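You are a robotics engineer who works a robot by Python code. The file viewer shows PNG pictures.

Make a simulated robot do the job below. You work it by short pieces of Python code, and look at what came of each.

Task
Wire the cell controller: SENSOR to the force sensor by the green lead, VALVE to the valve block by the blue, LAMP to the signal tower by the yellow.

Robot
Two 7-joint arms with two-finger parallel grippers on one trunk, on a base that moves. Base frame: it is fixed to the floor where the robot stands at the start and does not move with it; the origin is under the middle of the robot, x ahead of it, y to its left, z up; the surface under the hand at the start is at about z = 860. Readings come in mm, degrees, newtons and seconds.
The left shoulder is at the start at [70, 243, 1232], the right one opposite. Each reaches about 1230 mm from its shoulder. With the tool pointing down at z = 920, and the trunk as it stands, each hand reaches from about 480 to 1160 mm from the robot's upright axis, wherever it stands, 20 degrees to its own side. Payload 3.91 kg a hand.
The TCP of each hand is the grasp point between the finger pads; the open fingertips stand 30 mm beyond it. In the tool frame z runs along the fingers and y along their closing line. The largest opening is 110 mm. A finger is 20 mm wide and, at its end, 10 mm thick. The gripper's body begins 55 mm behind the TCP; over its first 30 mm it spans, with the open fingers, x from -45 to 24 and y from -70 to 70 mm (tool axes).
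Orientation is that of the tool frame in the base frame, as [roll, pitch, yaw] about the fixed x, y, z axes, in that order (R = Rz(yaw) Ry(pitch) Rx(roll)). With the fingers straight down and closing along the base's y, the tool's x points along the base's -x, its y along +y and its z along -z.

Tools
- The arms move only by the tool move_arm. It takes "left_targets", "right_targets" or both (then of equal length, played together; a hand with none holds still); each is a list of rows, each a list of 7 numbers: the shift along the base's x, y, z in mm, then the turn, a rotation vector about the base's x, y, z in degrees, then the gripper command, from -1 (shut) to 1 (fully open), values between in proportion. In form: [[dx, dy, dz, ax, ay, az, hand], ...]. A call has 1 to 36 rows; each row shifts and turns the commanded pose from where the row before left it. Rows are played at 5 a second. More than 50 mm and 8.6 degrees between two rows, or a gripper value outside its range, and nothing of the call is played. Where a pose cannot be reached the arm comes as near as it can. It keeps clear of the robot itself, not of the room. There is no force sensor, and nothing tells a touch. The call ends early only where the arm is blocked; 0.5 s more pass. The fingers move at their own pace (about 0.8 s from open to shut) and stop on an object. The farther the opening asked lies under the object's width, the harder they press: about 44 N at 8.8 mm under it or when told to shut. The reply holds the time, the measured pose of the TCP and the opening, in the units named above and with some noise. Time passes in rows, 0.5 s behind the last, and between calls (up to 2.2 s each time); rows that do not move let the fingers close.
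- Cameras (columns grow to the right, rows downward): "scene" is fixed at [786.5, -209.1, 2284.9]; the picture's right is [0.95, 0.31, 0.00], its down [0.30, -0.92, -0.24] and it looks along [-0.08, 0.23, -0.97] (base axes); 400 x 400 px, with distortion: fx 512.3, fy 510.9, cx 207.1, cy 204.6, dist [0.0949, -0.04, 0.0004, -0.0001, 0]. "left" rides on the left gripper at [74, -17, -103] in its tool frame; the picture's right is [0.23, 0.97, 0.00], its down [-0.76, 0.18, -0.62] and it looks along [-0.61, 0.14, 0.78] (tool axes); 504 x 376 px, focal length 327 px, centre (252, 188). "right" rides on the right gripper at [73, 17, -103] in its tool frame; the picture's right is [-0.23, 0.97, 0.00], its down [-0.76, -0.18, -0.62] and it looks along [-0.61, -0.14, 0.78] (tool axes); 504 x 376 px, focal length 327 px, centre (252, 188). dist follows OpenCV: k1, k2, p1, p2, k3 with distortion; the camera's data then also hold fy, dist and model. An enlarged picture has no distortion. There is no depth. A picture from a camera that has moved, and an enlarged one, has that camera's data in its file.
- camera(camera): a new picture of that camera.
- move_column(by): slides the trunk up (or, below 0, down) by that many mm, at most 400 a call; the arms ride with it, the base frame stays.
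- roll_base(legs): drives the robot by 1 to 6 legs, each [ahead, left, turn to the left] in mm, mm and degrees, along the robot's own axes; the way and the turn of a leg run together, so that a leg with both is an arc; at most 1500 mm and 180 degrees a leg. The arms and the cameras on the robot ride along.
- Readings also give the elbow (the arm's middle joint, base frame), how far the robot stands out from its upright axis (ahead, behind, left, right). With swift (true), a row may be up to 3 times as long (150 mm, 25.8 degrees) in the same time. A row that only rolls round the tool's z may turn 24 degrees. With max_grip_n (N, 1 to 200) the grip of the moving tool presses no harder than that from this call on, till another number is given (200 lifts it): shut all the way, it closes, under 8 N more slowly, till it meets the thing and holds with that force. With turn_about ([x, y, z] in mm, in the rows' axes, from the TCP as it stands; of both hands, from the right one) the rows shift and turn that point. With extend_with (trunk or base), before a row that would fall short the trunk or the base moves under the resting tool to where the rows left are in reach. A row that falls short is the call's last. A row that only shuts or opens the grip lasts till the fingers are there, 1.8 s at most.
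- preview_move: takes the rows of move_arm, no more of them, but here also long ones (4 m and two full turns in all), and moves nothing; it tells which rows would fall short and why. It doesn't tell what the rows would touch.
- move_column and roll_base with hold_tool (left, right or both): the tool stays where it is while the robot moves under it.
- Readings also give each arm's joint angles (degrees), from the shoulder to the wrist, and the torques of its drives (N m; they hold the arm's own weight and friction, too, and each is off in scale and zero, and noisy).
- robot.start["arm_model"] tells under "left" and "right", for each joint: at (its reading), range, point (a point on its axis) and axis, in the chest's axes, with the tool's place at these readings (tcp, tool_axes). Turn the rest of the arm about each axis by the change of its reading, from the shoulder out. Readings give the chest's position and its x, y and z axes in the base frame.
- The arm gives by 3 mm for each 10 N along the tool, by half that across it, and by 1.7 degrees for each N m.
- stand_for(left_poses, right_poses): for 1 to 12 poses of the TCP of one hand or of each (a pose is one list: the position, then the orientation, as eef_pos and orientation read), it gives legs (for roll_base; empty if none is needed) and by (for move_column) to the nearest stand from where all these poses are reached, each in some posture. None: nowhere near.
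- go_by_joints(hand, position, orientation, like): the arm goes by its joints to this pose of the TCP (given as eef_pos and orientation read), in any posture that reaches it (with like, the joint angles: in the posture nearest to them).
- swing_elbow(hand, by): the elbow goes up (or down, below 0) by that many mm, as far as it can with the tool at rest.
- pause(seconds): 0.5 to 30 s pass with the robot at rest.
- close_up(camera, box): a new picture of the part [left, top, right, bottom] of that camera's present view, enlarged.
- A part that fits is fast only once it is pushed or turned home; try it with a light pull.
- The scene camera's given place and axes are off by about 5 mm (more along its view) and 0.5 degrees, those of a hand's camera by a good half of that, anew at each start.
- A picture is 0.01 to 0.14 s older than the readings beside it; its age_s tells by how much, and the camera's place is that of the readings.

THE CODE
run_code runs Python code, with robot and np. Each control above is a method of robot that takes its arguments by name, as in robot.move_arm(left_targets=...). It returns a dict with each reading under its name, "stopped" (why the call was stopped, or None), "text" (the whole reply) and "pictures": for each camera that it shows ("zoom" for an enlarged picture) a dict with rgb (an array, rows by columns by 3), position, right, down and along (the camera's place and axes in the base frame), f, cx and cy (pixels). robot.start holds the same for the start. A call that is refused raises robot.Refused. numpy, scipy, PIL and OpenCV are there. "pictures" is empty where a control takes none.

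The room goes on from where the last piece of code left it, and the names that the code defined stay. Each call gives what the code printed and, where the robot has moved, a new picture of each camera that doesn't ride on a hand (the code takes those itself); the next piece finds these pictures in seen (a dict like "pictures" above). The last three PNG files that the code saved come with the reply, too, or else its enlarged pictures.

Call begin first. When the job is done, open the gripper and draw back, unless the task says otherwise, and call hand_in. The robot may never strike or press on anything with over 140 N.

Request:
begin()

```text
The code runs in /workdir/runs/start0.
time: 0.0
left_eef_pos: [748.3, 476.0, 1189.0]
left_orientation: [180.0, 0.0, 180.0]
left_width: 109.9
left_joint angles: [81.3, -23.7, 61.7, 100.6, -85.6, -115.5, -73.7]
left_joint torques: [38.45, 2.23, -27.36, 3.48, -0.58, -0.74, -0.05]
left_elbow: [574.0, 54.8, 1170.8]
right_eef_pos: [627.6, -131.8, 1257.4]
right_orientation: [180.0, 0.0, 180.0]
right_width: 109.9
right_joint angles: [112.5, 44.8, -90.3, 118.3, -69.0, 95.9, -105.4]
right_joint torques: [44.09, -6.41, 16.1, -8.07, -0.29, 0.27, 0.47]
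right_elbow: [448.8, -596.3, 1389.5]
trunk travel left (down, up): [-677.0, 263.0]
robot x, y, heading: [-3.1, -0.0, 0.1]
stands out: [806.0, 270.0, 546.0, 678.0]
chest position: [13.1, -2.2, 1230.6]
chest axes: [[0.9999, 0.0, -0.0102], [0.0, 1.0, 0.0018], [0.0102, -0.0018, 0.9999]]
at 0 s; pictures: scene
```

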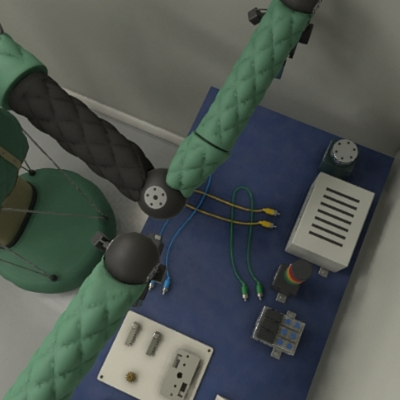

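```python
from PIL import Image
import cv2, os
print(robot.start.keys())
print(robot.start['arm_model'])
def save(p,name,scale=1):
    im=Image.fromarray(np.asarray(p['rgb']).astype(np.uint8))
    if scale!=1: im=im.resize((int(im.width*scale),int(im.height*scale)),Image.LANCZOS)
    im.save(name)
l=robot.camera(camera='left'); r=robot.camera(camera='right')
print(l['text'])
save(l['pictures']['left'],'l.png',2); save(r['pictures']['right'],'r.png',2)
z=robot.close_up(camera='scene',box=[130,120,400,390])
print(z['text'])
print({k:(v if k!='rgb' else v.shape) for k,v in z['pictures']['zoom'].items()})
save(z['pictures']['zoom'],'z.png',1)
```

```text
dict_keys(['stopped', 'text', 'time', 'left_eef_pos', 'left_orientation', 'left_width', 'left_joint angles', 'left_joint torques', 'left_elbow', 'right_eef_pos', 'right_orientation', 'right_width', 'right_joint angles', 'right_joint torques', 'right_elbow', 'trunk travel left (down, up)', 'robot x, y, heading', 'stands out', 'chest position', 'chest axes', 'pictures', 'arm_model'])
{'left': {'at': [81.32, -23.7, 61.73, 100.56, -85.59, -115.53, -73.75], 'range': [[-66.0, 170.0], [-23.0, 147.0], [-147.0, 147.0], [2.0, 144.0], [-164.0, 164.0], [-115.0, 115.0], [-172.0, 172.0]], 'point': [[57.4, 158.1, 1.1], [57.4, 244.8, 0.9], [204.5, 179.5, -19.9], [563.1, 57.2, -52.9], [638.0, 186.6, 14.6], [720.8, 481.0, 161.9], [721.9, 480.9, 106.9]], 'axis': [[0.0, -1.0, 0.0018], [0.1407, 0.0018, 0.99], [-0.9066, 0.4021, 0.1281], [-0.0645, -0.432, 0.8996], [-0.2439, -0.8673, -0.434], [0.9598, -0.2799, 0.0198], [-0.02, 0.0022, 0.9998]], 'slides': [False, False, False, False, False, False, False], 'tcp': [724.6, 480.6, -28.0], 'tool_axes': [[-0.9998, 0.0, -0.02], [0.0, 1.0, -0.0022], [0.02, -0.0022, -0.9998]]}, 'right': {'at': [112.5, 44.81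, -90.3, 118.32, -69.04, 95.92, -105.44], 'range': [[-66.0, 170.0], [-23.0, 147.0], [-147.0, 147.0], [2.0, 144.0], [-164.0, 164.0], [-115.0, 115.0], [-172.0, 172.0]], 'point': [[57.4, -153.6, 1.6], [57.4, -240.2, 1.8], [163.2, -354.5, 47.1], [434.4, -594.8, 162.9], [509.2, -452.1, 193.6], [598.5, -126.5, 229.4], [599.6, -126.7, 174.4]], 'axis': [[0.0, -1.0, 0.0018], [0.3921, -0.0017, -0.9199], [0.6526, -0.7043, 0.2794], [-0.3887, 0.0054, 0.9214], [0.263, 0.959, 0.1053], [-0.9637, 0.2664, -0.0198], [0.0197, -0.0031, -0.9998]], 'slides': [False, False, False, False, False, False, False], 'tcp': [602.2, -127.1, 39.4], 'tool_axes': [[-0.9998, 0.0001, -0.0197], [0.0002, 1.0, -0.0031], [0.0197, -0.0031, -0.9998]]}}
taken
1.49 times; it has an f, cx and cy of its own
{'position': array([ 786.5, -209.1, 2284.9]), 'right': array([0.9496, 0.3133, 0.    ]), 'down': array([ 0.3039, -0.9211, -0.2435]), 'along': array([-0.0763,  0.2312, -0.9699]), 'f': 764.4, 'cx': 115.2, 'cy': 126.0, 'age_s': 0.105, 'rgb': (400, 400, 3)}
at 0 s; pictures: l.png, r.png, z.png
```

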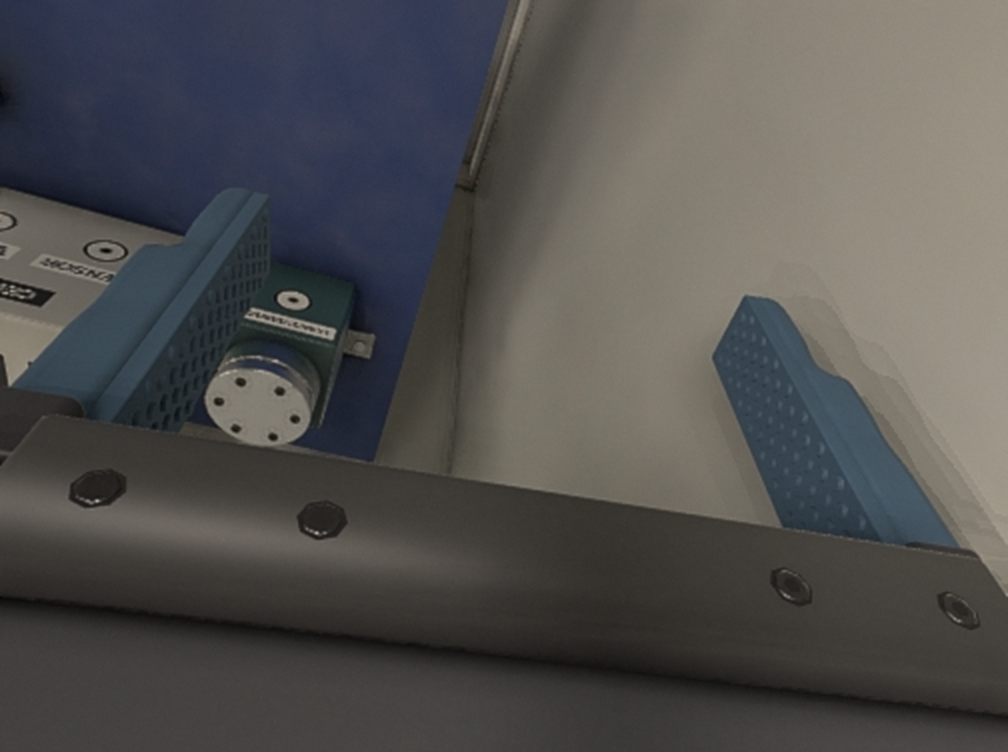

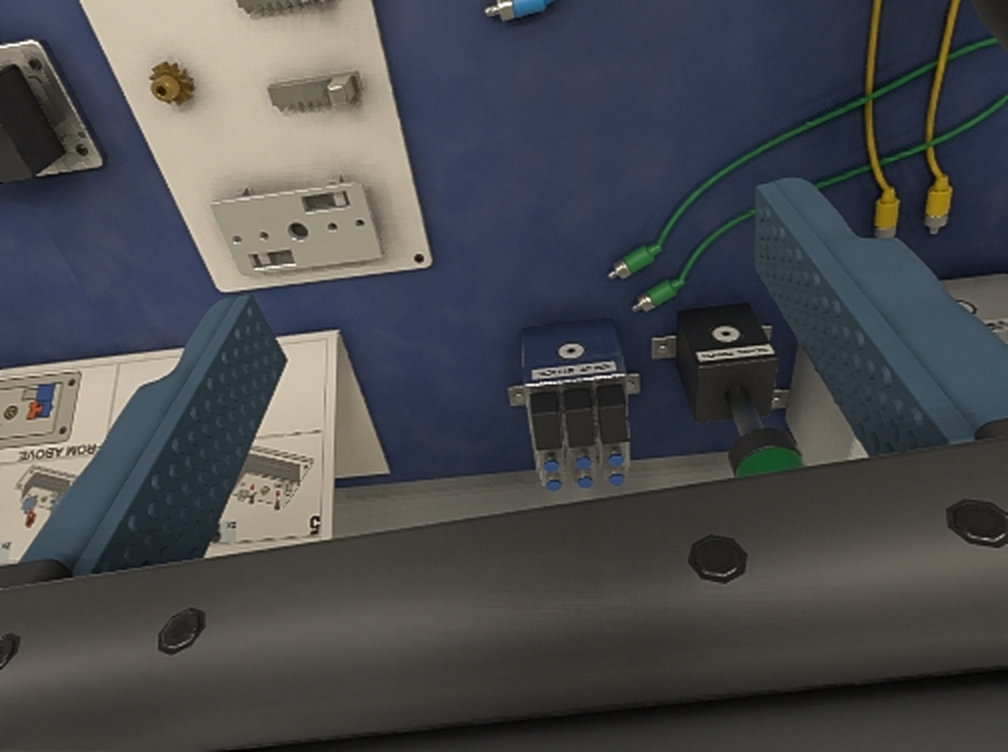

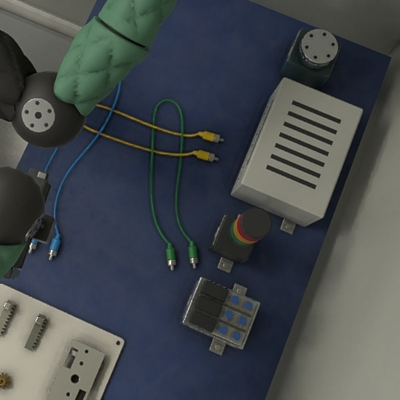

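```python
from scipy.spatial.transform import Rotation as Rot
np.set_printoptions(precision=1,suppress=True,linewidth=150)
def ray(p,u,v):
    f=p['f']; fy=p.get('fy',f)
    x=(u-p['cx'])/f; y=(v-p['cy'])/fy
    if 'dist' in p and p['dist'] is not None:
        K=np.array([[f,0,p['cx']],[0,fy,p['cy']],[0,0,1.]])
        x,y=cv2.undistortPoints(np.array([[[u,v]]],float),K,np.array(p['dist'],float))[0,0]
    d=np.array(p['along'])+x*np.array(p['right'])+y*np.array(p['down'])
    return np.array(p['position'],float),d/np.linalg.norm(d)
def onz(p,u,v,z=860):
    o,d=ray(p,u,v); return o+d*(z-o[2])/d[2]
def proj(p,P):
    d=np.array(P,float)-np.array(p['position']); 
    zc=d@np.array(p['along']); return np.array([p['cx']+p['f']*(d@np.array(p['right']))/zc,p['cy']+p.get('fy',p['f'])*(d@np.array(p['down']))/zc])
def tri(rays):
    A=np.zeros((3,3));b=np.zeros(3)
    for o,d in rays:
        M=np.eye(3)-np.outer(d,d);A+=M;b+=M@o
    P=np.linalg.solve(A,b)
    return P,[round(float(np.linalg.norm(np.cross(P-o,d))),2) for o,d in rays]
def zoom(cam,box,name=None,scale=1):
    z=robot.close_up(camera=cam,box=[int(b) for b in box])['pictures']['zoom']
    if name: save(z,name,scale)
    return z
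Z0=z['pictures']['zoom']
for n,(u,v,h) in dict(g1=(171,257,865),g2=(192,255,865),y1=(208,136,865),y2=(205,156,865),b1=(54,247,865),b2=(34,243,865),gloop=(168,100,862),corner=(390,56,860),edge=(275,380,860)).items():
    print(n,onz(Z0,u,v,h))
za=zoom('scene',[230,130,400,300],'a.png',2)
zb=zoom('scene',[220,230,360,370],'b.png',2)
zc=zoom('scene',[130,150,300,320],'c.png',2)
print({k:(v if k!='rgb' else v.shape) for k,v in r['pictures']['right'].items()})
```

```text
g1 [849.8 -74.1 865. ]
g2 [885.4 -58.5 865. ]
y1 [849.2 166.2 865. ]
y2 [854.9 127.  865. ]
b1 [ 639.8 -124.2  865. ]
b2 [ 602.3 -128.8  865. ]
gloop [755.4 211.4 862. ]
corner [1143.2  434.8  860. ]
edge [1089.2 -221.8  860. ]
{'position': array([ 554.7, -114.6, 1358.5]), 'right': array([ 0.2,  1. , -0. ]), 'down': array([ 0.8, -0.2,  0.6]), 'along': array([ 0.6, -0.1, -0.8]), 'f': 326.7, 'cx': 252.0, 'cy': 188.0, 'age_s': 0.042, 'rgb': (376, 504, 3)}
at 0 s; pictures: a.png, b.png, c.png
```

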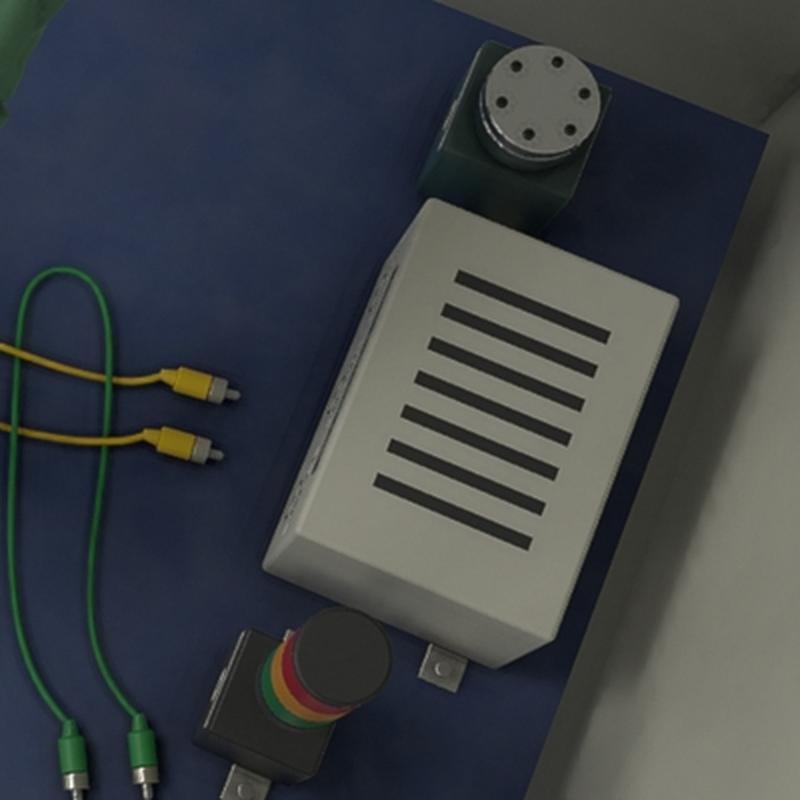

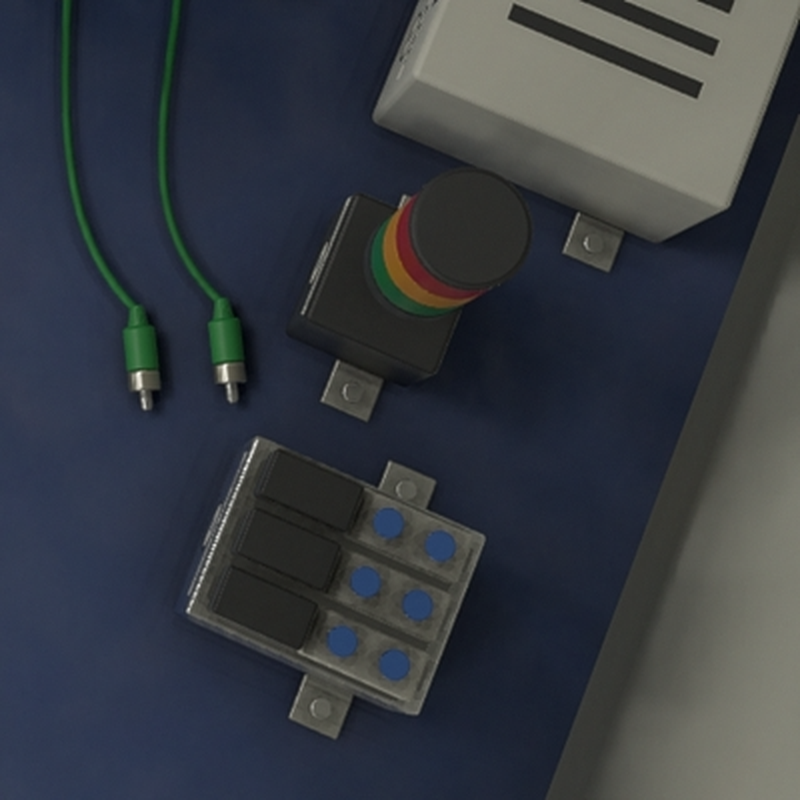

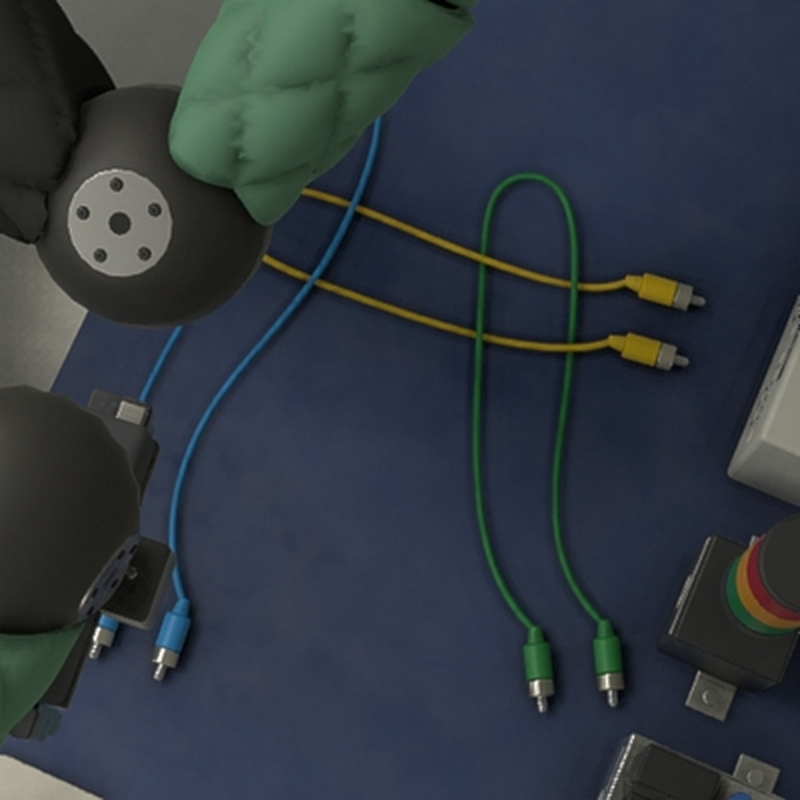

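```python
S0=robot.start['pictures']['scene']
print({k:(v if k!='rgb' else v.shape) for k,v in S0.items()})
for n,(u,v,h) in dict(wall1=(60,113,0),wall2=(180,149,0),tabFL=(211,88,860),tabF=(70,398,860),tabBL=(393,157,860),tabB=(305,398,860)).items():
    print(n,onz(S0,u,v,h))
L0=l['pictures']['left'];R0=r['pictures']['right']
for n,(u,v,h) in dict(wallbase=(232/1,80,0),wb2=(255,0,0),tabL=(190,225,860),tabL2=(253,2,860)).items():
    print(n,onz(L0,u,v,h))
zoom('scene',[0,0,260,260],'a.png',2)
zoom('scene',[215,185,285,255],'b.png',2)
zoom('right',[400,0,504,130],'c.png',2)
```

```text
{'position': array([ 786.5, -209.1, 2284.9]), 'right': array([0.9, 0.3, 0. ]), 'down': array([ 0.3, -0.9, -0.2]), 'along': array([-0.1,  0.2, -1. ]), 'f': 512.3, 'cx': 207.1, 'cy': 204.6, 'fy': 510.9, 'dist': array([ 0.1, -0. ,  0. , -0. ,  0. ]), 'model': 'radial', 'age_s': 0.105, 'rgb': (400, 400, 3)}
wall1 [-200.3  544.6    0. ]
wall2 [400.2 553.2   0. ]
tabFL [571.3 480.8 860. ]
tabF [ 500.4 -469.1  860. ]
tabBL [1141.7  435.1  860. ]
tabB [1076.2 -280.4  860. ]
wallbase [1156.6  491.7    0. ]
wb2 [862.9 516.    0. ]
tabL [1121.4  445.4  860. ]
tabL2 [740.5 475.9 860. ]
at 0 s; pictures: a.png, b.png, c.png
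```

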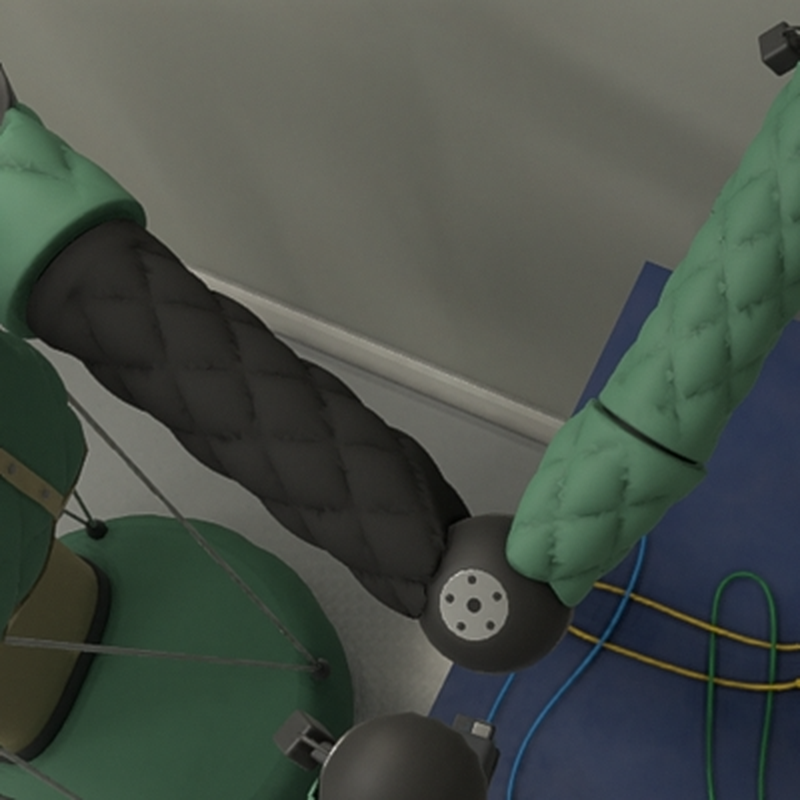

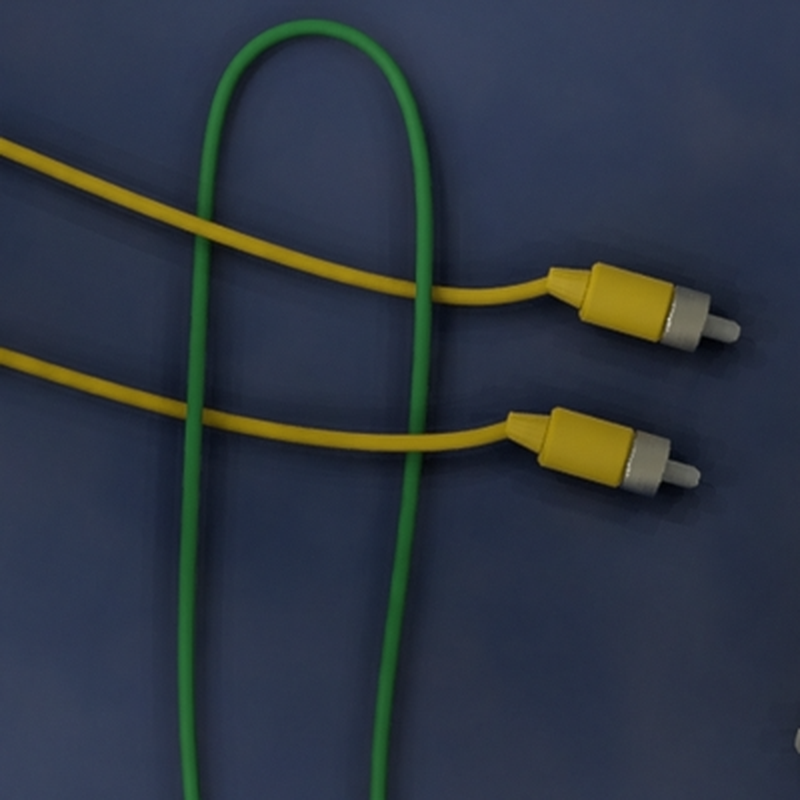

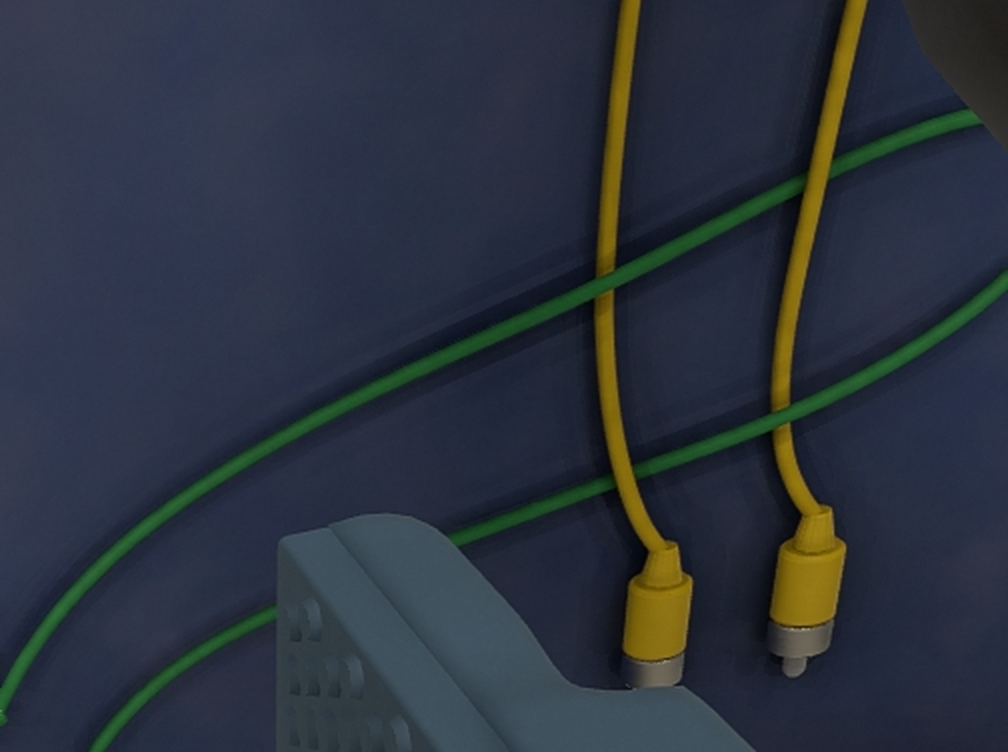

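```python
AM=robot.start['arm_model']
state=dict(robot.start)
def upd(res):
    global state
    for k,v in res.items():
        if k not in('pictures',): state[k]=v
    return res
def fk(hand,q,st=None):
    st=st or state
    m=AM[hand]; T=np.eye(4); pts=[]
    for i in range(7):
        a=np.array(m['axis'][i],float);a/=np.linalg.norm(a);p=np.array(m['point'][i],float)
        pts.append((T@np.r_[p,1])[:3])
        R=Rot.from_rotvec(a*np.radians(q[i]-m['at'][i])).as_matrix()
        Ti=np.eye(4);Ti[:3,:3]=R;Ti[:3,3]=p-R@p
        T=T@Ti
    tcp=(T@np.r_[m['tcp'],1])[:3]; Rt=T[:3,:3]@np.array(m['tool_axes']).T
    C=np.array(st['chest axes']).T; c=np.array(st['chest position'])
    return C@tcp+c, C@Rt, [C@p+c for p in pts]
for h in('left','right'):
    p,R,pts=fk(h,state[h+'_joint angles']);print(h,p,state[h+'_eef_pos']);print(np.array(pts))
    p,R,pts=fk(h,[0]*7);print('zero',p,R);print(np.array(pts))
print(robot.preview_move(left_targets=[[0,-40,0,0,0,0,1]]*3)['text'])
print(robot.preview_move(left_targets=[[-200,-120,0,0,0,0,1]])['text'])
```

```text
left [ 737.1  478.6 1196.1] [748.3, 476.0, 1189.0]
[[  70.5  155.9 1231.4]
 [  70.5  242.6 1231.4]
 [ 217.4  177.3 1208.9]
 [ 575.6   55.1 1171.9]
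 [ 651.1  184.4 1238.9]
 [ 735.2  478.5 1386. ]
 [ 735.7  478.5 1331. ]]
zero [ 70.5 242.6   1.5] [[-1. -0.  0.]
 [-0.  1. -0.]
 [-0. -0. -1.]]
[[  70.5  155.9 1231.4]
 [  70.5  242.6 1231.4]
 [  70.5  242.6 1069.1]
 [ 107.6  242.6  690.6]
 [  70.4  242.6  530.9]
 [  70.5  242.6  191.4]
 [  70.5  242.6  136.4]]
right [ 615.7 -129.2 1263.7] [627.6, -131.8, 1257.4]
[[  70.5 -155.8 1231.3]
 [  70.5 -242.4 1231.4]
 [ 176.8 -356.8 1275.4]
 [ 449.2 -597.2 1388. ]
 [ 524.3 -454.6 1418.2]
 [ 614.  -129.1 1453.7]
 [ 614.5 -129.1 1398.7]]
zero [  70.4 -242.5    1.3] [[-1. -0. -0.]
 [-0.  1. -0.]
 [ 0. -0. -1.]]
[[  70.5 -155.8 1231.3]
 [  70.6 -242.4 1231.3]
 [  70.5 -242.5 1069.1]
 [ 107.6 -242.5  690.6]
 [  70.5 -242.5  530.8]
 [  70.4 -242.5  191.3]
 [  70.5 -242.5  136.3]]
left hand would fall short: row 1, 2, 3 (row 1: joint 2, 6 at its end (1 is at the shoulder); short by 40.0 mm and 0.0 degrees; another posture of the arm reaches the last pose; with extend_with the robot looks for a place from which the rows are in reach)
left hand would fall short: row 1 (row 1: joint 2, 6 at its end (1 is at the shoulder); short by 233.0 mm and 0.0 degrees; another posture of the arm reaches the last pose; with extend_with the robot looks for a place from which the rows are in reach)
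at 0 s; pictures: scene
```

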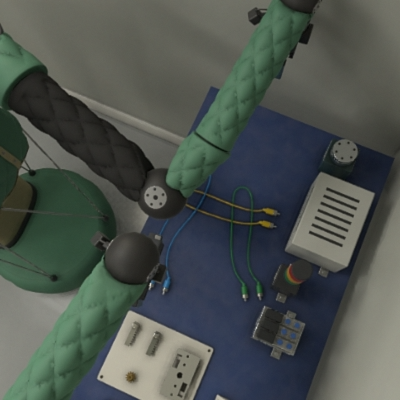

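```python
for rows in ([[0,-10,0,8,0,0,0]]*4, [[0,-20,0,8,-3,0,0]]*4,[[0,-20,-10,6,-5,0,0]]*6,[[10,-15,-20,0,-8,0,0]]*6,[[20,-10,0,0,0,0,0]]*6):
    print(rows[0],len(rows),robot.preview_move(left_targets=rows)['text'])
def Rtool(yaw=0,tilt=0,roll=0):
    # plug direction azimuth yaw; fingers tilted forward by tilt
    R0=np.diag([-1.,1,-1])
    return Rot.from_euler('z',yaw,degrees=True).as_matrix()@Rot.from_euler('x',roll,degrees=True).as_matrix()@Rot.from_euler('y',-tilt,degrees=True).as_matrix()@R0
def eul(R): return Rot.from_matrix(R).as_euler('xyz',degrees=True)
print(Rtool(0,25))
poses=[list(p)+list(eul(Rtool(y,25))) for p,y in [((900,370,920),-5),((900,200,920),-5),((900,-90,920),-5),((850,-60,890),-70),((620,-110,890),-90)]]
poses=[[float(a) for a in p] for p in poses]
print(robot.stand_for(right_poses=poses)['text'])
```

```text
[0, -10, 0, 8, 0, 0, 0] 4 every row is in reach
[0, -20, 0, 8, -3, 0, 0] 4 left hand would fall short: row 1, 2 (row 1: joint 2, 6 at its end (1 is at the shoulder); short by 20.0 mm and 8.0 degrees; another posture of the arm reaches the last pose; with extend_with the robot looks for a place from which the rows are in reach)
[0, -20, -10, 6, -5, 0, 0] 6 left hand would fall short: row 1, 2, 3, 4 (row 1: joint 2, 6 at its end (1 is at the shoulder); short by 22.0 mm and 7.0 degrees; another posture of the arm reaches the last pose; with extend_with the robot looks for a place from which the rows are in reach)
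[10, -15, -20, 0, -8, 0, 0] 6 left hand would fall short: row 1, 2, 3, 4 (row 1: joint 2, 6 at its end (1 is at the shoulder); short by 25.0 mm and 7.0 degrees; another posture of the arm reaches the last pose; with extend_with the robot looks for a place from which the rows are in reach)
[20, -10, 0, 0, 0, 0, 0] 6 every row is in reach
[[-0.9  0.   0.4]
 [ 0.   1.   0. ]
 [-0.4  0.  -0.9]]
legs: [[150.0, 75.0, 0.0]]
by: 0.0
at 0 s; pictures: scene
```

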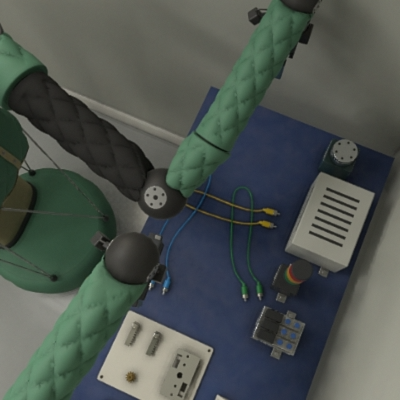

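```python
def show(res,hands=('left','right')):
    upd(res)
    if res.get('stopped'): print('STOPPED',res['stopped'])
    for h in hands:
        print(h,np.array(res[h+'_eef_pos']),np.array(res[h+'_orientation']),'w',res[h+'_width'],'q',np.array(res[h+'_joint angles']),'elb',np.array(res[h+'_elbow']))
res=robot.move_arm(left_targets=[[15,-10,0,0,0,0,0.0]]+[[20,-10,0,0,0,0,0]]*5)
print(res['text']); show(res)
print(robot.preview_move(left_targets=[[0,-30,0,0,0,0,0]]*5)['text'])
print(robot.preview_move(left_targets=[[0,-30,0,0,-5,0,0]]*5)['text'])
```

```text
time: 1.6
left_eef_pos: [755.4, 474.4, 1190.8]
left_orientation: [179.9, -0.1, 180.0]
left_width: 55.5
left_joint angles: [81.4, -23.6, 61.7, 99.6, -85.4, -115.5, -72.9]
left_joint torques: [38.54, 1.19, -28.37, 3.5, -0.54, -0.74, 0.0]
left_elbow: [575.4, 57.9, 1170.3]
left hand out of reach, approached as far as the arm can: row 1 (row 1: joint 2, 6 at its end (1 is at the shoulder); short by 10.0 mm and 0.0 degrees)
right_eef_pos: [627.7, -132.3, 1257.2]
right_orientation: [179.9, -0.1, 180.0]
right_width: 109.9
right_joint angles: [112.4, 44.9, -90.3, 118.3, -69.0, 95.9, -105.5]
right_joint torques: [43.95, -6.32, 16.22, -7.94, -0.36, 0.19, 0.48]
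right_elbow: [448.0, -596.6, 1386.5]
left joints allow a turn about the tool's z of: [100.0, -240.0]
trunk travel left (down, up): [-677.0, 263.0]
robot x, y, heading: [-3.1, -0.0, 0.1]
stands out: [814.0, 270.0, 535.0, 679.0]
chest position: [13.2, -2.1, 1230.6]
chest axes: [[0.9999, 0.0, -0.0103], [0.0, 1.0, 0.0018], [0.0103, -0.0018, 0.9999]]
left [ 755.4  474.4 1190.8] [179.9  -0.1 180. ] w 55.5 q [  81.4  -23.6   61.7   99.6  -85.4 -115.5  -72.9] elb [ 575.4   57.9 1170.3]
right [ 627.7 -132.3 1257.2] [179.9  -0.1 180. ] w 109.9 q [ 112.4   44.9  -90.3  118.3  -69.    95.9 -105.5] elb [ 448.  -596.6 1386.5]
left hand would fall short: row 1, 2, 3, 4, 5 (row 1: joint 2, 6 at its end (1 is at the shoulder); short by 29.0 mm and 0.0 degrees; another posture of the arm reaches the last pose; with extend_with the robot looks for a place from which the rows are in reach)
left hand would fall short: row 1, 2, 3, 4, 5 (row 1: joint 2, 6 at its end (1 is at the shoulder); short by 29.0 mm and 5.0 degrees; another posture of the arm reaches the last pose; with extend_with the robot looks for a place from which the rows are in reach)
at 2 s; pictures: scene
```

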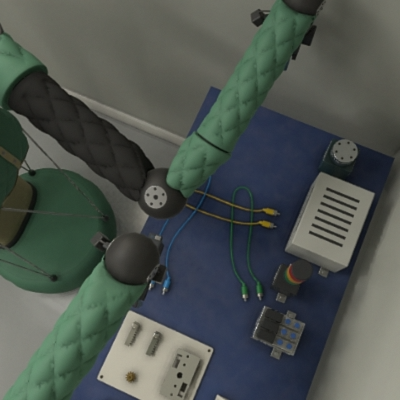

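```python
rows=[[25,-5,0,2,0,0,0]]*2+[[20,-12,0,1,0,0,0]]*4
pv=robot.preview_move(left_targets=rows)['text'];print(pv)
if 'every row' in pv:
    res=robot.move_arm(left_targets=rows); show(res,['left']); print(res['stands out'])
```

```text
every row is in reach
left [ 886.2  415.3 1189.3] [ 171.8   -0.3 -179.8] w 55.5 q [  80.9  -23.9   58.    82.6  -81.7 -109.8  -54.9] elb [ 573.1   51.5 1170.1]
[951.0, 270.0, 463.0, 679.0]
at 3 s; pictures: scene
```

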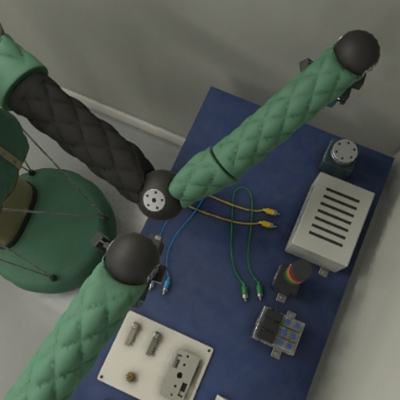

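```python
from scipy.optimize import least_squares
def ik(hand,p,R,q0,st=None,elb=None,w=0.02):
    lo=np.array([r[0] for r in AM[hand]['range']])+1;hi=np.array([r[1] for r in AM[hand]['range']])-1
    q0=np.clip(np.array(q0,float),lo+.1,hi-.1)
    def f(q):
        pp,RR,pts=fk(hand,q,st)
        e=[pp-p, 5*np.degrees(Rot.from_matrix(RR@R.T).as_rotvec())]
        e.append(w*(q-q0) if elb is None else w*(pts[3]-elb))
        return np.concatenate(e)
    s=least_squares(f,q0,bounds=(lo,hi),max_nfev=80)
    pp,RR,pts=fk(hand,s.x,st)
    return s.x,np.linalg.norm(s.fun[:6]),pts[3]
def mkst(dx=0,dy=0,dz=0):
    st=dict(state);st['chest position']=np.array(robot.start['chest position'])+[dx,dy,dz];return st
for dx,dy,dz in [(0,0,0),(120,0,0),(120,0,120),(120,0,200)]:
    st=mkst(dx,dy,dz);print('--',dx,dy,dz)
    for p,y in [((900,370,920),-5),((900,200,920),-5),((900,-90,920),-5),((850,-60,890),-72),((620,-110,890),-88)]:
        q,e,el=ik('right',np.array(p),Rtool(y,25),state['right_joint angles'],st)
        print(p,y,q,round(e,1),el)
    for p,y,t in [((650,380,1000),-45,30),((800,330,980),-80,30),((820,100,980),-80,30)]:
        q,e,el=ik('left',np.array(p),Rtool(y,t),[40,0,0,100,0,-60,0],st,elb=np.array([300,300,900]))
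        print('L',p,y,q,round(e,1),el)
```

```text
-- 0 0 0
(900, 370, 920) -5 [  89.7  -18.1 -110.7   47.4 -101.3   67.3 -102.9] 0.0 [ 573.6  -41.3 1214.8]
(900, 200, 920) -5 [  91.2    2.1 -107.9   72.1 -109.2   68.2  -97.5] 0.0 [ 612.4 -227.1 1230.6]
(900, -90, 920) -5 [  90.8   30.4 -106.1   91.6 -114.8   65.8 -105.2] 0.0 [ 554.9 -485.6 1227.4]
(850, -60, 890) -72 [  90.5   20.1 -109.2   85.3 -104.8   89.8  -40.3] 0.0 [ 590.4 -395.5 1223.2]
(620, -110, 890) -88 [  88.5   32.5 -108.   116.6 -102.5   98.7   -6.1] 0.0 [ 544.9 -503.5 1207.3]
L (650, 380, 1000) -45 [  18.1   28.4    9.   123.9   55.9 -114.   -20.7] 0.1 [252.  504.8 793.2]
L (800, 330, 980) -80 [  35.    26.4   -5.5   97.7   63.4 -114.   -52.7] 0.1 [379.3 480.2 854.6]
L (820, 100, 980) -80 [  38.2    8.1  -13.2   97.9   48.3 -114.   -44.6] 0.0 [430.4 310.8 832. ]
-- 120 0 0
(900, 370, 920) -5 [  91.7  -12.6 -108.6   70.2 -107.9   72.9  -85.9] 0.0 [ 710.8  -90.3 1234.9]
(900, 200, 920) -5 [  91.1    6.3 -106.4   90.4 -115.    74.9  -84. ] 0.0 [ 732.1 -265.9 1231.2]
(900, -90, 920) -5 [  89.9   36.5 -105.3  109.2 -121.1   72.   -94.3] 0.0 [ 646.7 -535.  1220.1]
(850, -60, 890) -72 [  89.4   25.4 -107.7  103.1 -106.8   94.6  -28.1] 0.0 [ 694.1 -442.3 1214.3]
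(620, -110, 890) -88 [  85.6   33.8 -107.8  130.3 -103.3  102.     6.9] 0.0 [ 657.2 -513.9 1183.2]
L (650, 380, 1000) -45 [   5.7   31.8   17.1  137.5   63.4 -114.   -15.7] 0.1 [270.8 536.8 783.3]
L (800, 330, 980) -80 [  24.    31.9   -1.8  114.5   70.8 -114.   -44.6] 0.1 [411.1 527.3 826.3]
L (820, 100, 980) -80 [  30.8   15.   -17.1  115.2   56.2 -114.   -32.9] 0.1 [489.3 372.7 798.3]
-- 120 0 120
(900, 370, 920) -5 [  83.3  -14.6 -112.9   64.3 -113.7   68.   -85.1] 0.0 [ 699.9  -72.8 1276.3]
(900, 200, 920) -5 [  83.     4.6 -109.8   85.3 -122.3   70.4  -82.6] 0.0 [ 726.8 -250.6 1272.6]
(900, -90, 920) -5 [  81.6   34.4 -107.9  104.1 -129.7   66.9  -91.9] 0.0 [ 650.  -518.6 1271. ]
(850, -60, 890) -72 [  80.2   23.6 -109.2   97.2 -115.    90.5  -28.1] 0.0 [ 690.5 -426.9 1252.2]
(620, -110, 890) -88 [  72.1   33.6 -107.7  123.7 -116.8  101.4    3.9] 0.0 [ 634.4 -511.9 1196. ]
L (650, 380, 1000) -45 [  -1.1   14.3   21.2  133.5   45.6 -114.   -36.8] 0.1 [214.5 389.8 830.3]
L (800, 330, 980) -80 [  15.6   21.5    4.1  110.6   56.4 -114.   -58.8] 0.1 [360.3 443.7 877.6]
L (820, 100, 980) -80 [  19.7    6.   -10.1  111.3   41.  -112.6  -49.4] 0.0 [406.1 292.7 856.7]
-- 120 0 200
(900, 370, 920) -5 [  77.4  -16.6 -115.9   58.  -116.6   64.1  -85.7] 0.0 [ 683.2  -55.7 1303.8]
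(900, 200, 920) -5 [  77.7    3.  -112.1   80.1 -126.5   66.8  -82.4] 0.0 [ 716.8 -236.  1301.4]
(900, -90, 920) -5 [  76.1   32.4 -109.3   99.  -134.8   63.1  -90.7] 0.0 [ 648.7 -502.8 1304.4]
(850, -60, 890) -72 [  74.6   21.8 -110.3   91.7 -119.6   86.9  -28.6] 0.0 [ 683.4 -411.  1281.2]
(620, -110, 890) -88 [  65.2   32.7 -108.3  117.7 -123.9   98.8    1.5] 0.0 [ 616.1 -504.5 1221.4]
L (650, 380, 1000) -45 [  -1.3   -0.5   27.4  128.9   31.7 -114.   -55.8] 0.1 [210.9 255.2 890. ]
L (800, 330, 980) -80 [  12.2   12.7    9.5  106.4   44.9 -114.   -70.8] 0.1 [337.1 367.4 924.8]
L (820, 100, 980) -80 [  15.1    5.4   -9.9  107.1   37.7 -106.   -55.4] 0.0 [365.8 287.7 920.5]
at 3 s; pictures: none, as the robot has not moved
```

```python
def curR(h): return Rot.from_euler('xyz',state[h+'_orientation'],degrees=True).as_matrix()
def curP(h): return np.array(state[h+'_eef_pos'],float)
grip={'left':0.0,'right':1.0}
def rows_to(h,p,R,g=None,step=40,astep=7,p0=None,R0=None,n=None):
    p0=curP(h) if p0 is None else p0; R0=curR(h) if R0 is None else R0
    g=grip[h] if g is None else g
    d=np.array(p,float)-p0; rv=np.degrees(Rot.from_matrix(R@R0.T).as_rotvec())
    n=n or max(1,int(np.ceil(np.linalg.norm(d)/step)),int(np.ceil(np.linalg.norm(rv)/astep)))
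    return [[float(a) for a in np.r_[d/n,rv/n,g]] for _ in range(n)]
rows=rows_to('left',[880,400,1190],Rtool(0,35))
pv=robot.preview_move(left_targets=rows)['text'];print(pv)
res=robot.move_column(by=180,hold_tool='left'); show(res); print(res['stands out'])
pv=robot.preview_move(left_targets=rows)['text'];print(pv)
```

```text
every row is in reach
left [ 886.3  416.3 1186.9] [ 171.8   -0.2 -179.8] w 55.5 q [  66.5  -24.1   56.    85.2  -70.2 -103.8  -51.4] elb [ 542.4   49.7 1227. ]
right [ 629.  -132.  1435.4] [179.9  -0.1 180. ] w 109.9 q [ 112.8   44.8  -90.3  118.4  -68.7   96.  -105.3] elb [ 449.4 -598.3 1567.8]
[949.0, 270.0, 464.0, 679.0]
left hand would fall short: row 4 (row 4: the arm would meet the robot's body; short by 2.0 mm and 3.0 degrees; another posture of the arm reaches the last pose; with extend_with the robot looks for a place from which the rows are in reach)
at 6 s; pictures: scene
```

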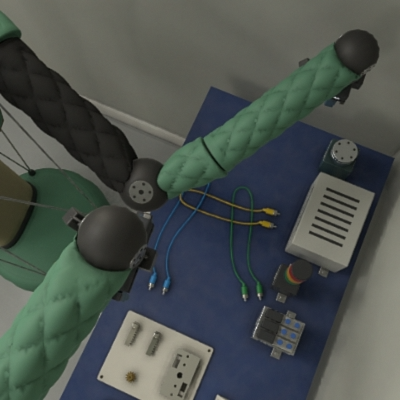

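```python
rows=rows_to('left',[905,400,1210],Rtool(0,20))
pv=robot.preview_move(left_targets=rows)['text'];print(pv)
if 'every row' in pv:
    res=robot.move_arm(left_targets=rows); show(res,['left'])
    res=robot.swing_elbow(hand='left',by=-120); show(res,['left']); print(res['text'][-300:])
zoom('scene',[140,160,280,300],'a.png',2)
```

```text
every row is in reach
left [ 904.5  398.3 1210.9] [179.8  20.3 179.6] w 55.5 q [  62.7  -24.1   51.7   92.9  -46.6 -102.2  -49.1] elb [ 529.6   49.2 1202.6]
left [ 903.9  399.4 1211.1] [179.8  20.  179.7] w 55.5 q [  48.6   -6.5   24.4   92.8  -18.4 -115.3  -27.6] elb [ 498.6  194.6 1078. ]
.43, 0.55]
right_elbow: [447.9, -599.9, 1569.9]
trunk travel left (down, up): [-857.0, 83.0]
robot x, y, heading: [-3.1, -0.1, 0.1]
stands out: [927.0, 270.0, 463.0, 678.0]
chest position: [15.0, -0.4, 1411.7]
chest axes: [[0.9999, -0.0003, -0.0102], [0.0003, 1.0, 0.0004], [0.0102, -0.0004, 0.9999]]
at 9 s; pictures: scene, a.png
```

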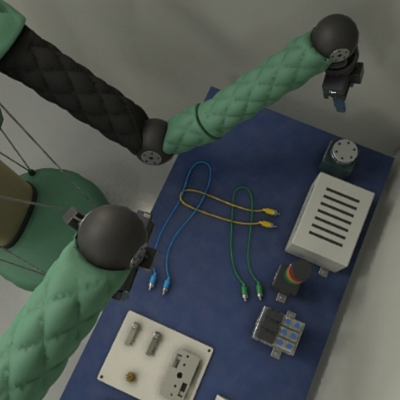

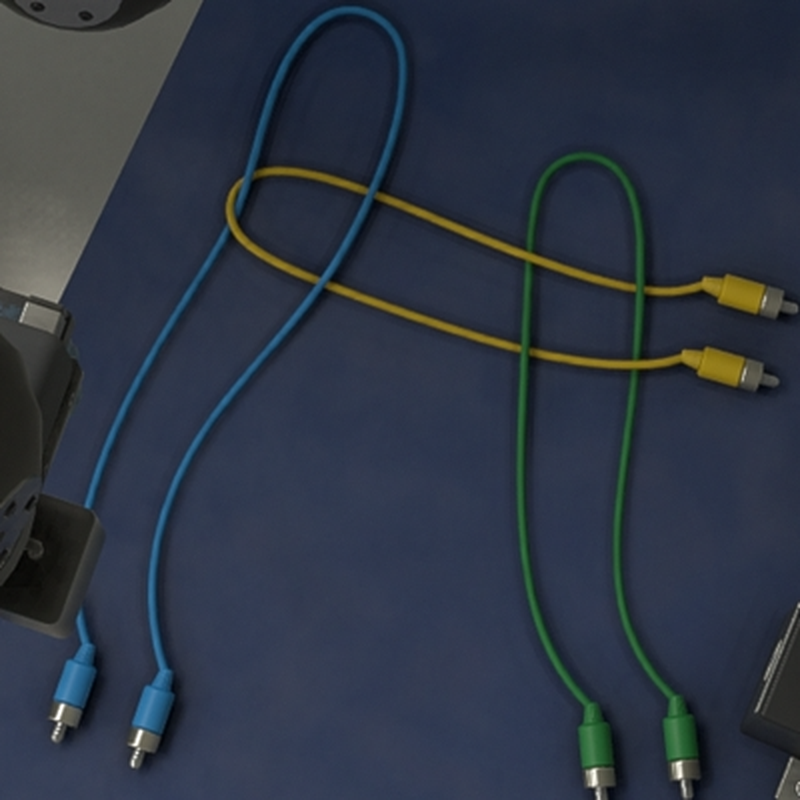

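```python
def go(h,p,R=None,g=None,step=40,astep=7,n=None,quiet=False,force=False,**kw):
    R=curR(h) if R is None else R
    if g is not None: grip[h]=g
    rows=rows_to(h,p,R,None,step,astep,n=n)
    assert len(rows)<=36
    pv=robot.preview_move(**{h+'_targets':rows})['text']
    if 'every row' not in pv and not force:
        print('NOT MOVED',pv); raise RuntimeError(pv)
    res=robot.move_arm(**{h+'_targets':rows},**kw); upd(res)
    if res.get('stopped') or 'out of reach' in res['text'] or 'blocked' in res['text']: print('!!',res['text'])
    if not quiet: show(res,[h])
    return res
go('left',[880,380,1230],Rtool(-15,60))
res=robot.swing_elbow(hand='left',by=-80); show(res,['left'])
go('left',[760,370,1200],Rtool(-15,70))
res=robot.swing_elbow(hand='left',by=-80); show(res,['left'])
print(res['stands out'])
```

```text
left [ 880.6  379.9 1230.9] [-179.9   60.   165.3] w 55.5 q [ 38.6 -10.8  30.4 108.5  12.7 -91.9 -39.9] elb [ 426.5  157.8 1014. ]
left [ 880.9  380.3 1230.8] [-179.5   59.8  165.6] w 55.5 q [ 32.7   2.2  18.4 108.4  22.5 -87.2 -25.2] elb [388.4 274.7 976.8]
left [ 760.4  367.8 1200.6] [179.8  70.1 164.9] w 55.5 q [ 18.8  -2.2  23.  123.9  30.4 -80.8 -28.9] elb [277.7 237.4 911.6]
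left [ 760.9  368.1 1199.5] [179.   70.4 164. ] w 55.5 q [ 16.6   3.4  19.3 124.   32.3 -77.1 -23.6] elb [256.6 286.2 904.8]
[801.0, 270.0, 477.0, 678.0]
at 15 s; pictures: scene
```

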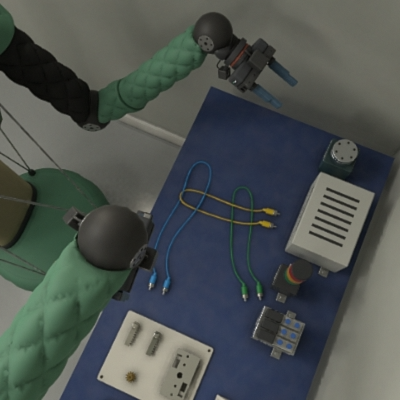

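```python
res=robot.roll_base(legs=[[130,0,0]]); show(res); print(res['robot x, y, heading'],res['stands out'])
go('right',[760,-60,1200],Rtool(0,15))
go('right',[790,130,1000],Rtool(0,28))
def cam(h,name=None,scale=2,flip=True):
    res=robot.camera(camera=h); p=res['pictures'][h]; p['tcp']=curP(h) if h!='scene' else None; p['R']=curR(h) if h!='scene' else None
    if name: save(p,name,scale)
    return p
def flipped(p):
    q=dict(p); H,W=p['rgb'].shape[:2]
    q['rgb']=np.ascontiguousarray(p['rgb'][::-1,::-1]); q['right']=-np.array(p['right']); q['down']=-np.array(p['down'])
    q['cx']=W-1-p['cx']; q['cy']=H-1-p['cy']; return q
A1=cam('right'); save(flipped(A1),'a.png',2)
```

```text
left [ 887.9  369.4 1201.3] [179.   70.6 163.9] w 55.5 q [ 16.5   3.4  19.4 124.2  32.3 -77.2 -23.6] elb [386.  287.5 905.9]
right [ 755.5 -132.2 1438.5] [ 179.9    0.  -179.9] w 109.9 q [ 112.5   45.   -90.4  118.4  -69.    95.8 -105.6] elb [ 578.1 -597.8 1567. ]
[133.7, 1.8, 0.0] [798.0, 270.0, 478.0, 679.0]
right [ 761.5  -57.3 1198.4] [-179.8   14.8  179.9] w 109.9 q [  98.2   38.1 -102.1  126.6 -104.4   80.5  -89.6] elb [ 644.9 -547.1 1470.5]
right [ 790.   128.9 1001.8] [180.   28.3 179.9] w 109.9 q [  84.    14.2 -111.1  109.9 -132.8   77.7  -72.7] elb [ 728.9 -340.3 1346.5]
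at 22 s; pictures: scene, a.png
```

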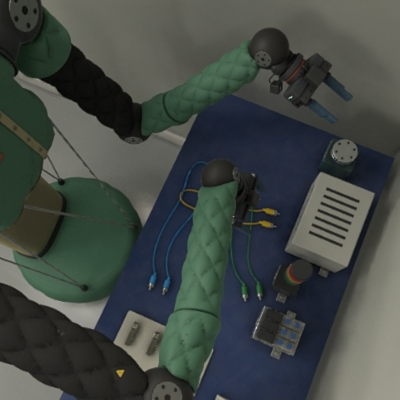

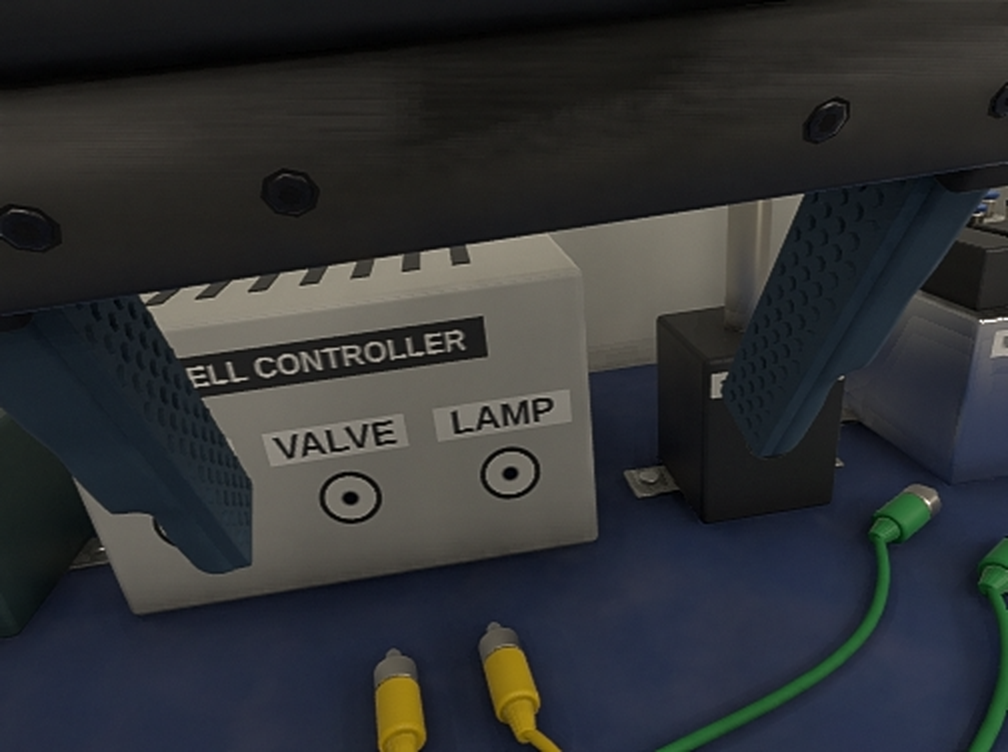

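```python
def zoomf(h,box,name=None,scale=2):
    # box given in the flipped (upright) picture, 504x376 px
    l_,t_,r_,b_=box
    z=zoom(h,[504-r_,376-b_,504-l_,376-t_]); z['tcp']=curP(h); z['R']=curR(h); z=flipped(z)
    if name: save(z,name,scale)
    return z
z1=zoomf('right',[133,217,217,280],'a.png')
z2=zoomf('right',[175,300,280,376],'b.png')
z3=zoomf('right',[400,225,504,303],'c.png')
for zz in (z1,z2,z3): print({k:(v if k!='rgb' else v.shape) for k,v in zz.items()})
```

```text
{'position': array([ 677.2,  145.6, 1058.6]), 'right': array([-0.2, -1. , -0.1]), 'down': array([-0.4,  0.2, -0.9]), 'along': array([ 0.9, -0.1, -0.4]), 'f': 1950.1, 'cx': 710.6, 'cy': -174.10000000000002, 'age_s': 0.046, 'rgb': (376, 504, 3), 'tcp': array([ 790. ,  128.9, 1001.8]), 'R': array([[-0.9,  0. ,  0.5],
       [ 0. ,  1. , -0. ],
       [-0.5,  0. , -0.9]])}
{'position': array([ 677.2,  145.6, 1058.6]), 'right': array([-0.2, -1. , -0.1]), 'down': array([-0.4,  0.2, -0.9]), 'along': array([ 0.9, -0.1, -0.4]), 'f': 1568.3, 'cx': 368.6, 'cy': -527.4, 'age_s': 0.046, 'rgb': (376, 504, 3), 'tcp': array([ 790. ,  128.9, 1001.8]), 'R': array([[-0.9,  0. ,  0.5],
       [ 0. ,  1. , -0. ],
       [-0.5,  0. , -0.9]])}
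{'position': array([ 677.2,  145.6, 1058.6]), 'right': array([-0.2, -1. , -0.1]), 'down': array([-0.4,  0.2, -0.9]), 'along': array([ 0.9, -0.1, -0.4]), 'f': 1575.0, 'cx': -711.8, 'cy': -179.39999999999998, 'age_s': 0.046, 'rgb': (376, 504, 3), 'tcp': array([ 790. ,  128.9, 1001.8]), 'R': array([[-0.9,  0. ,  0.5],
       [ 0. ,  1. , -0. ],
       [-0.5,  0. , -0.9]])}
at 22 s; pictures: a.png, b.png, c.png
```

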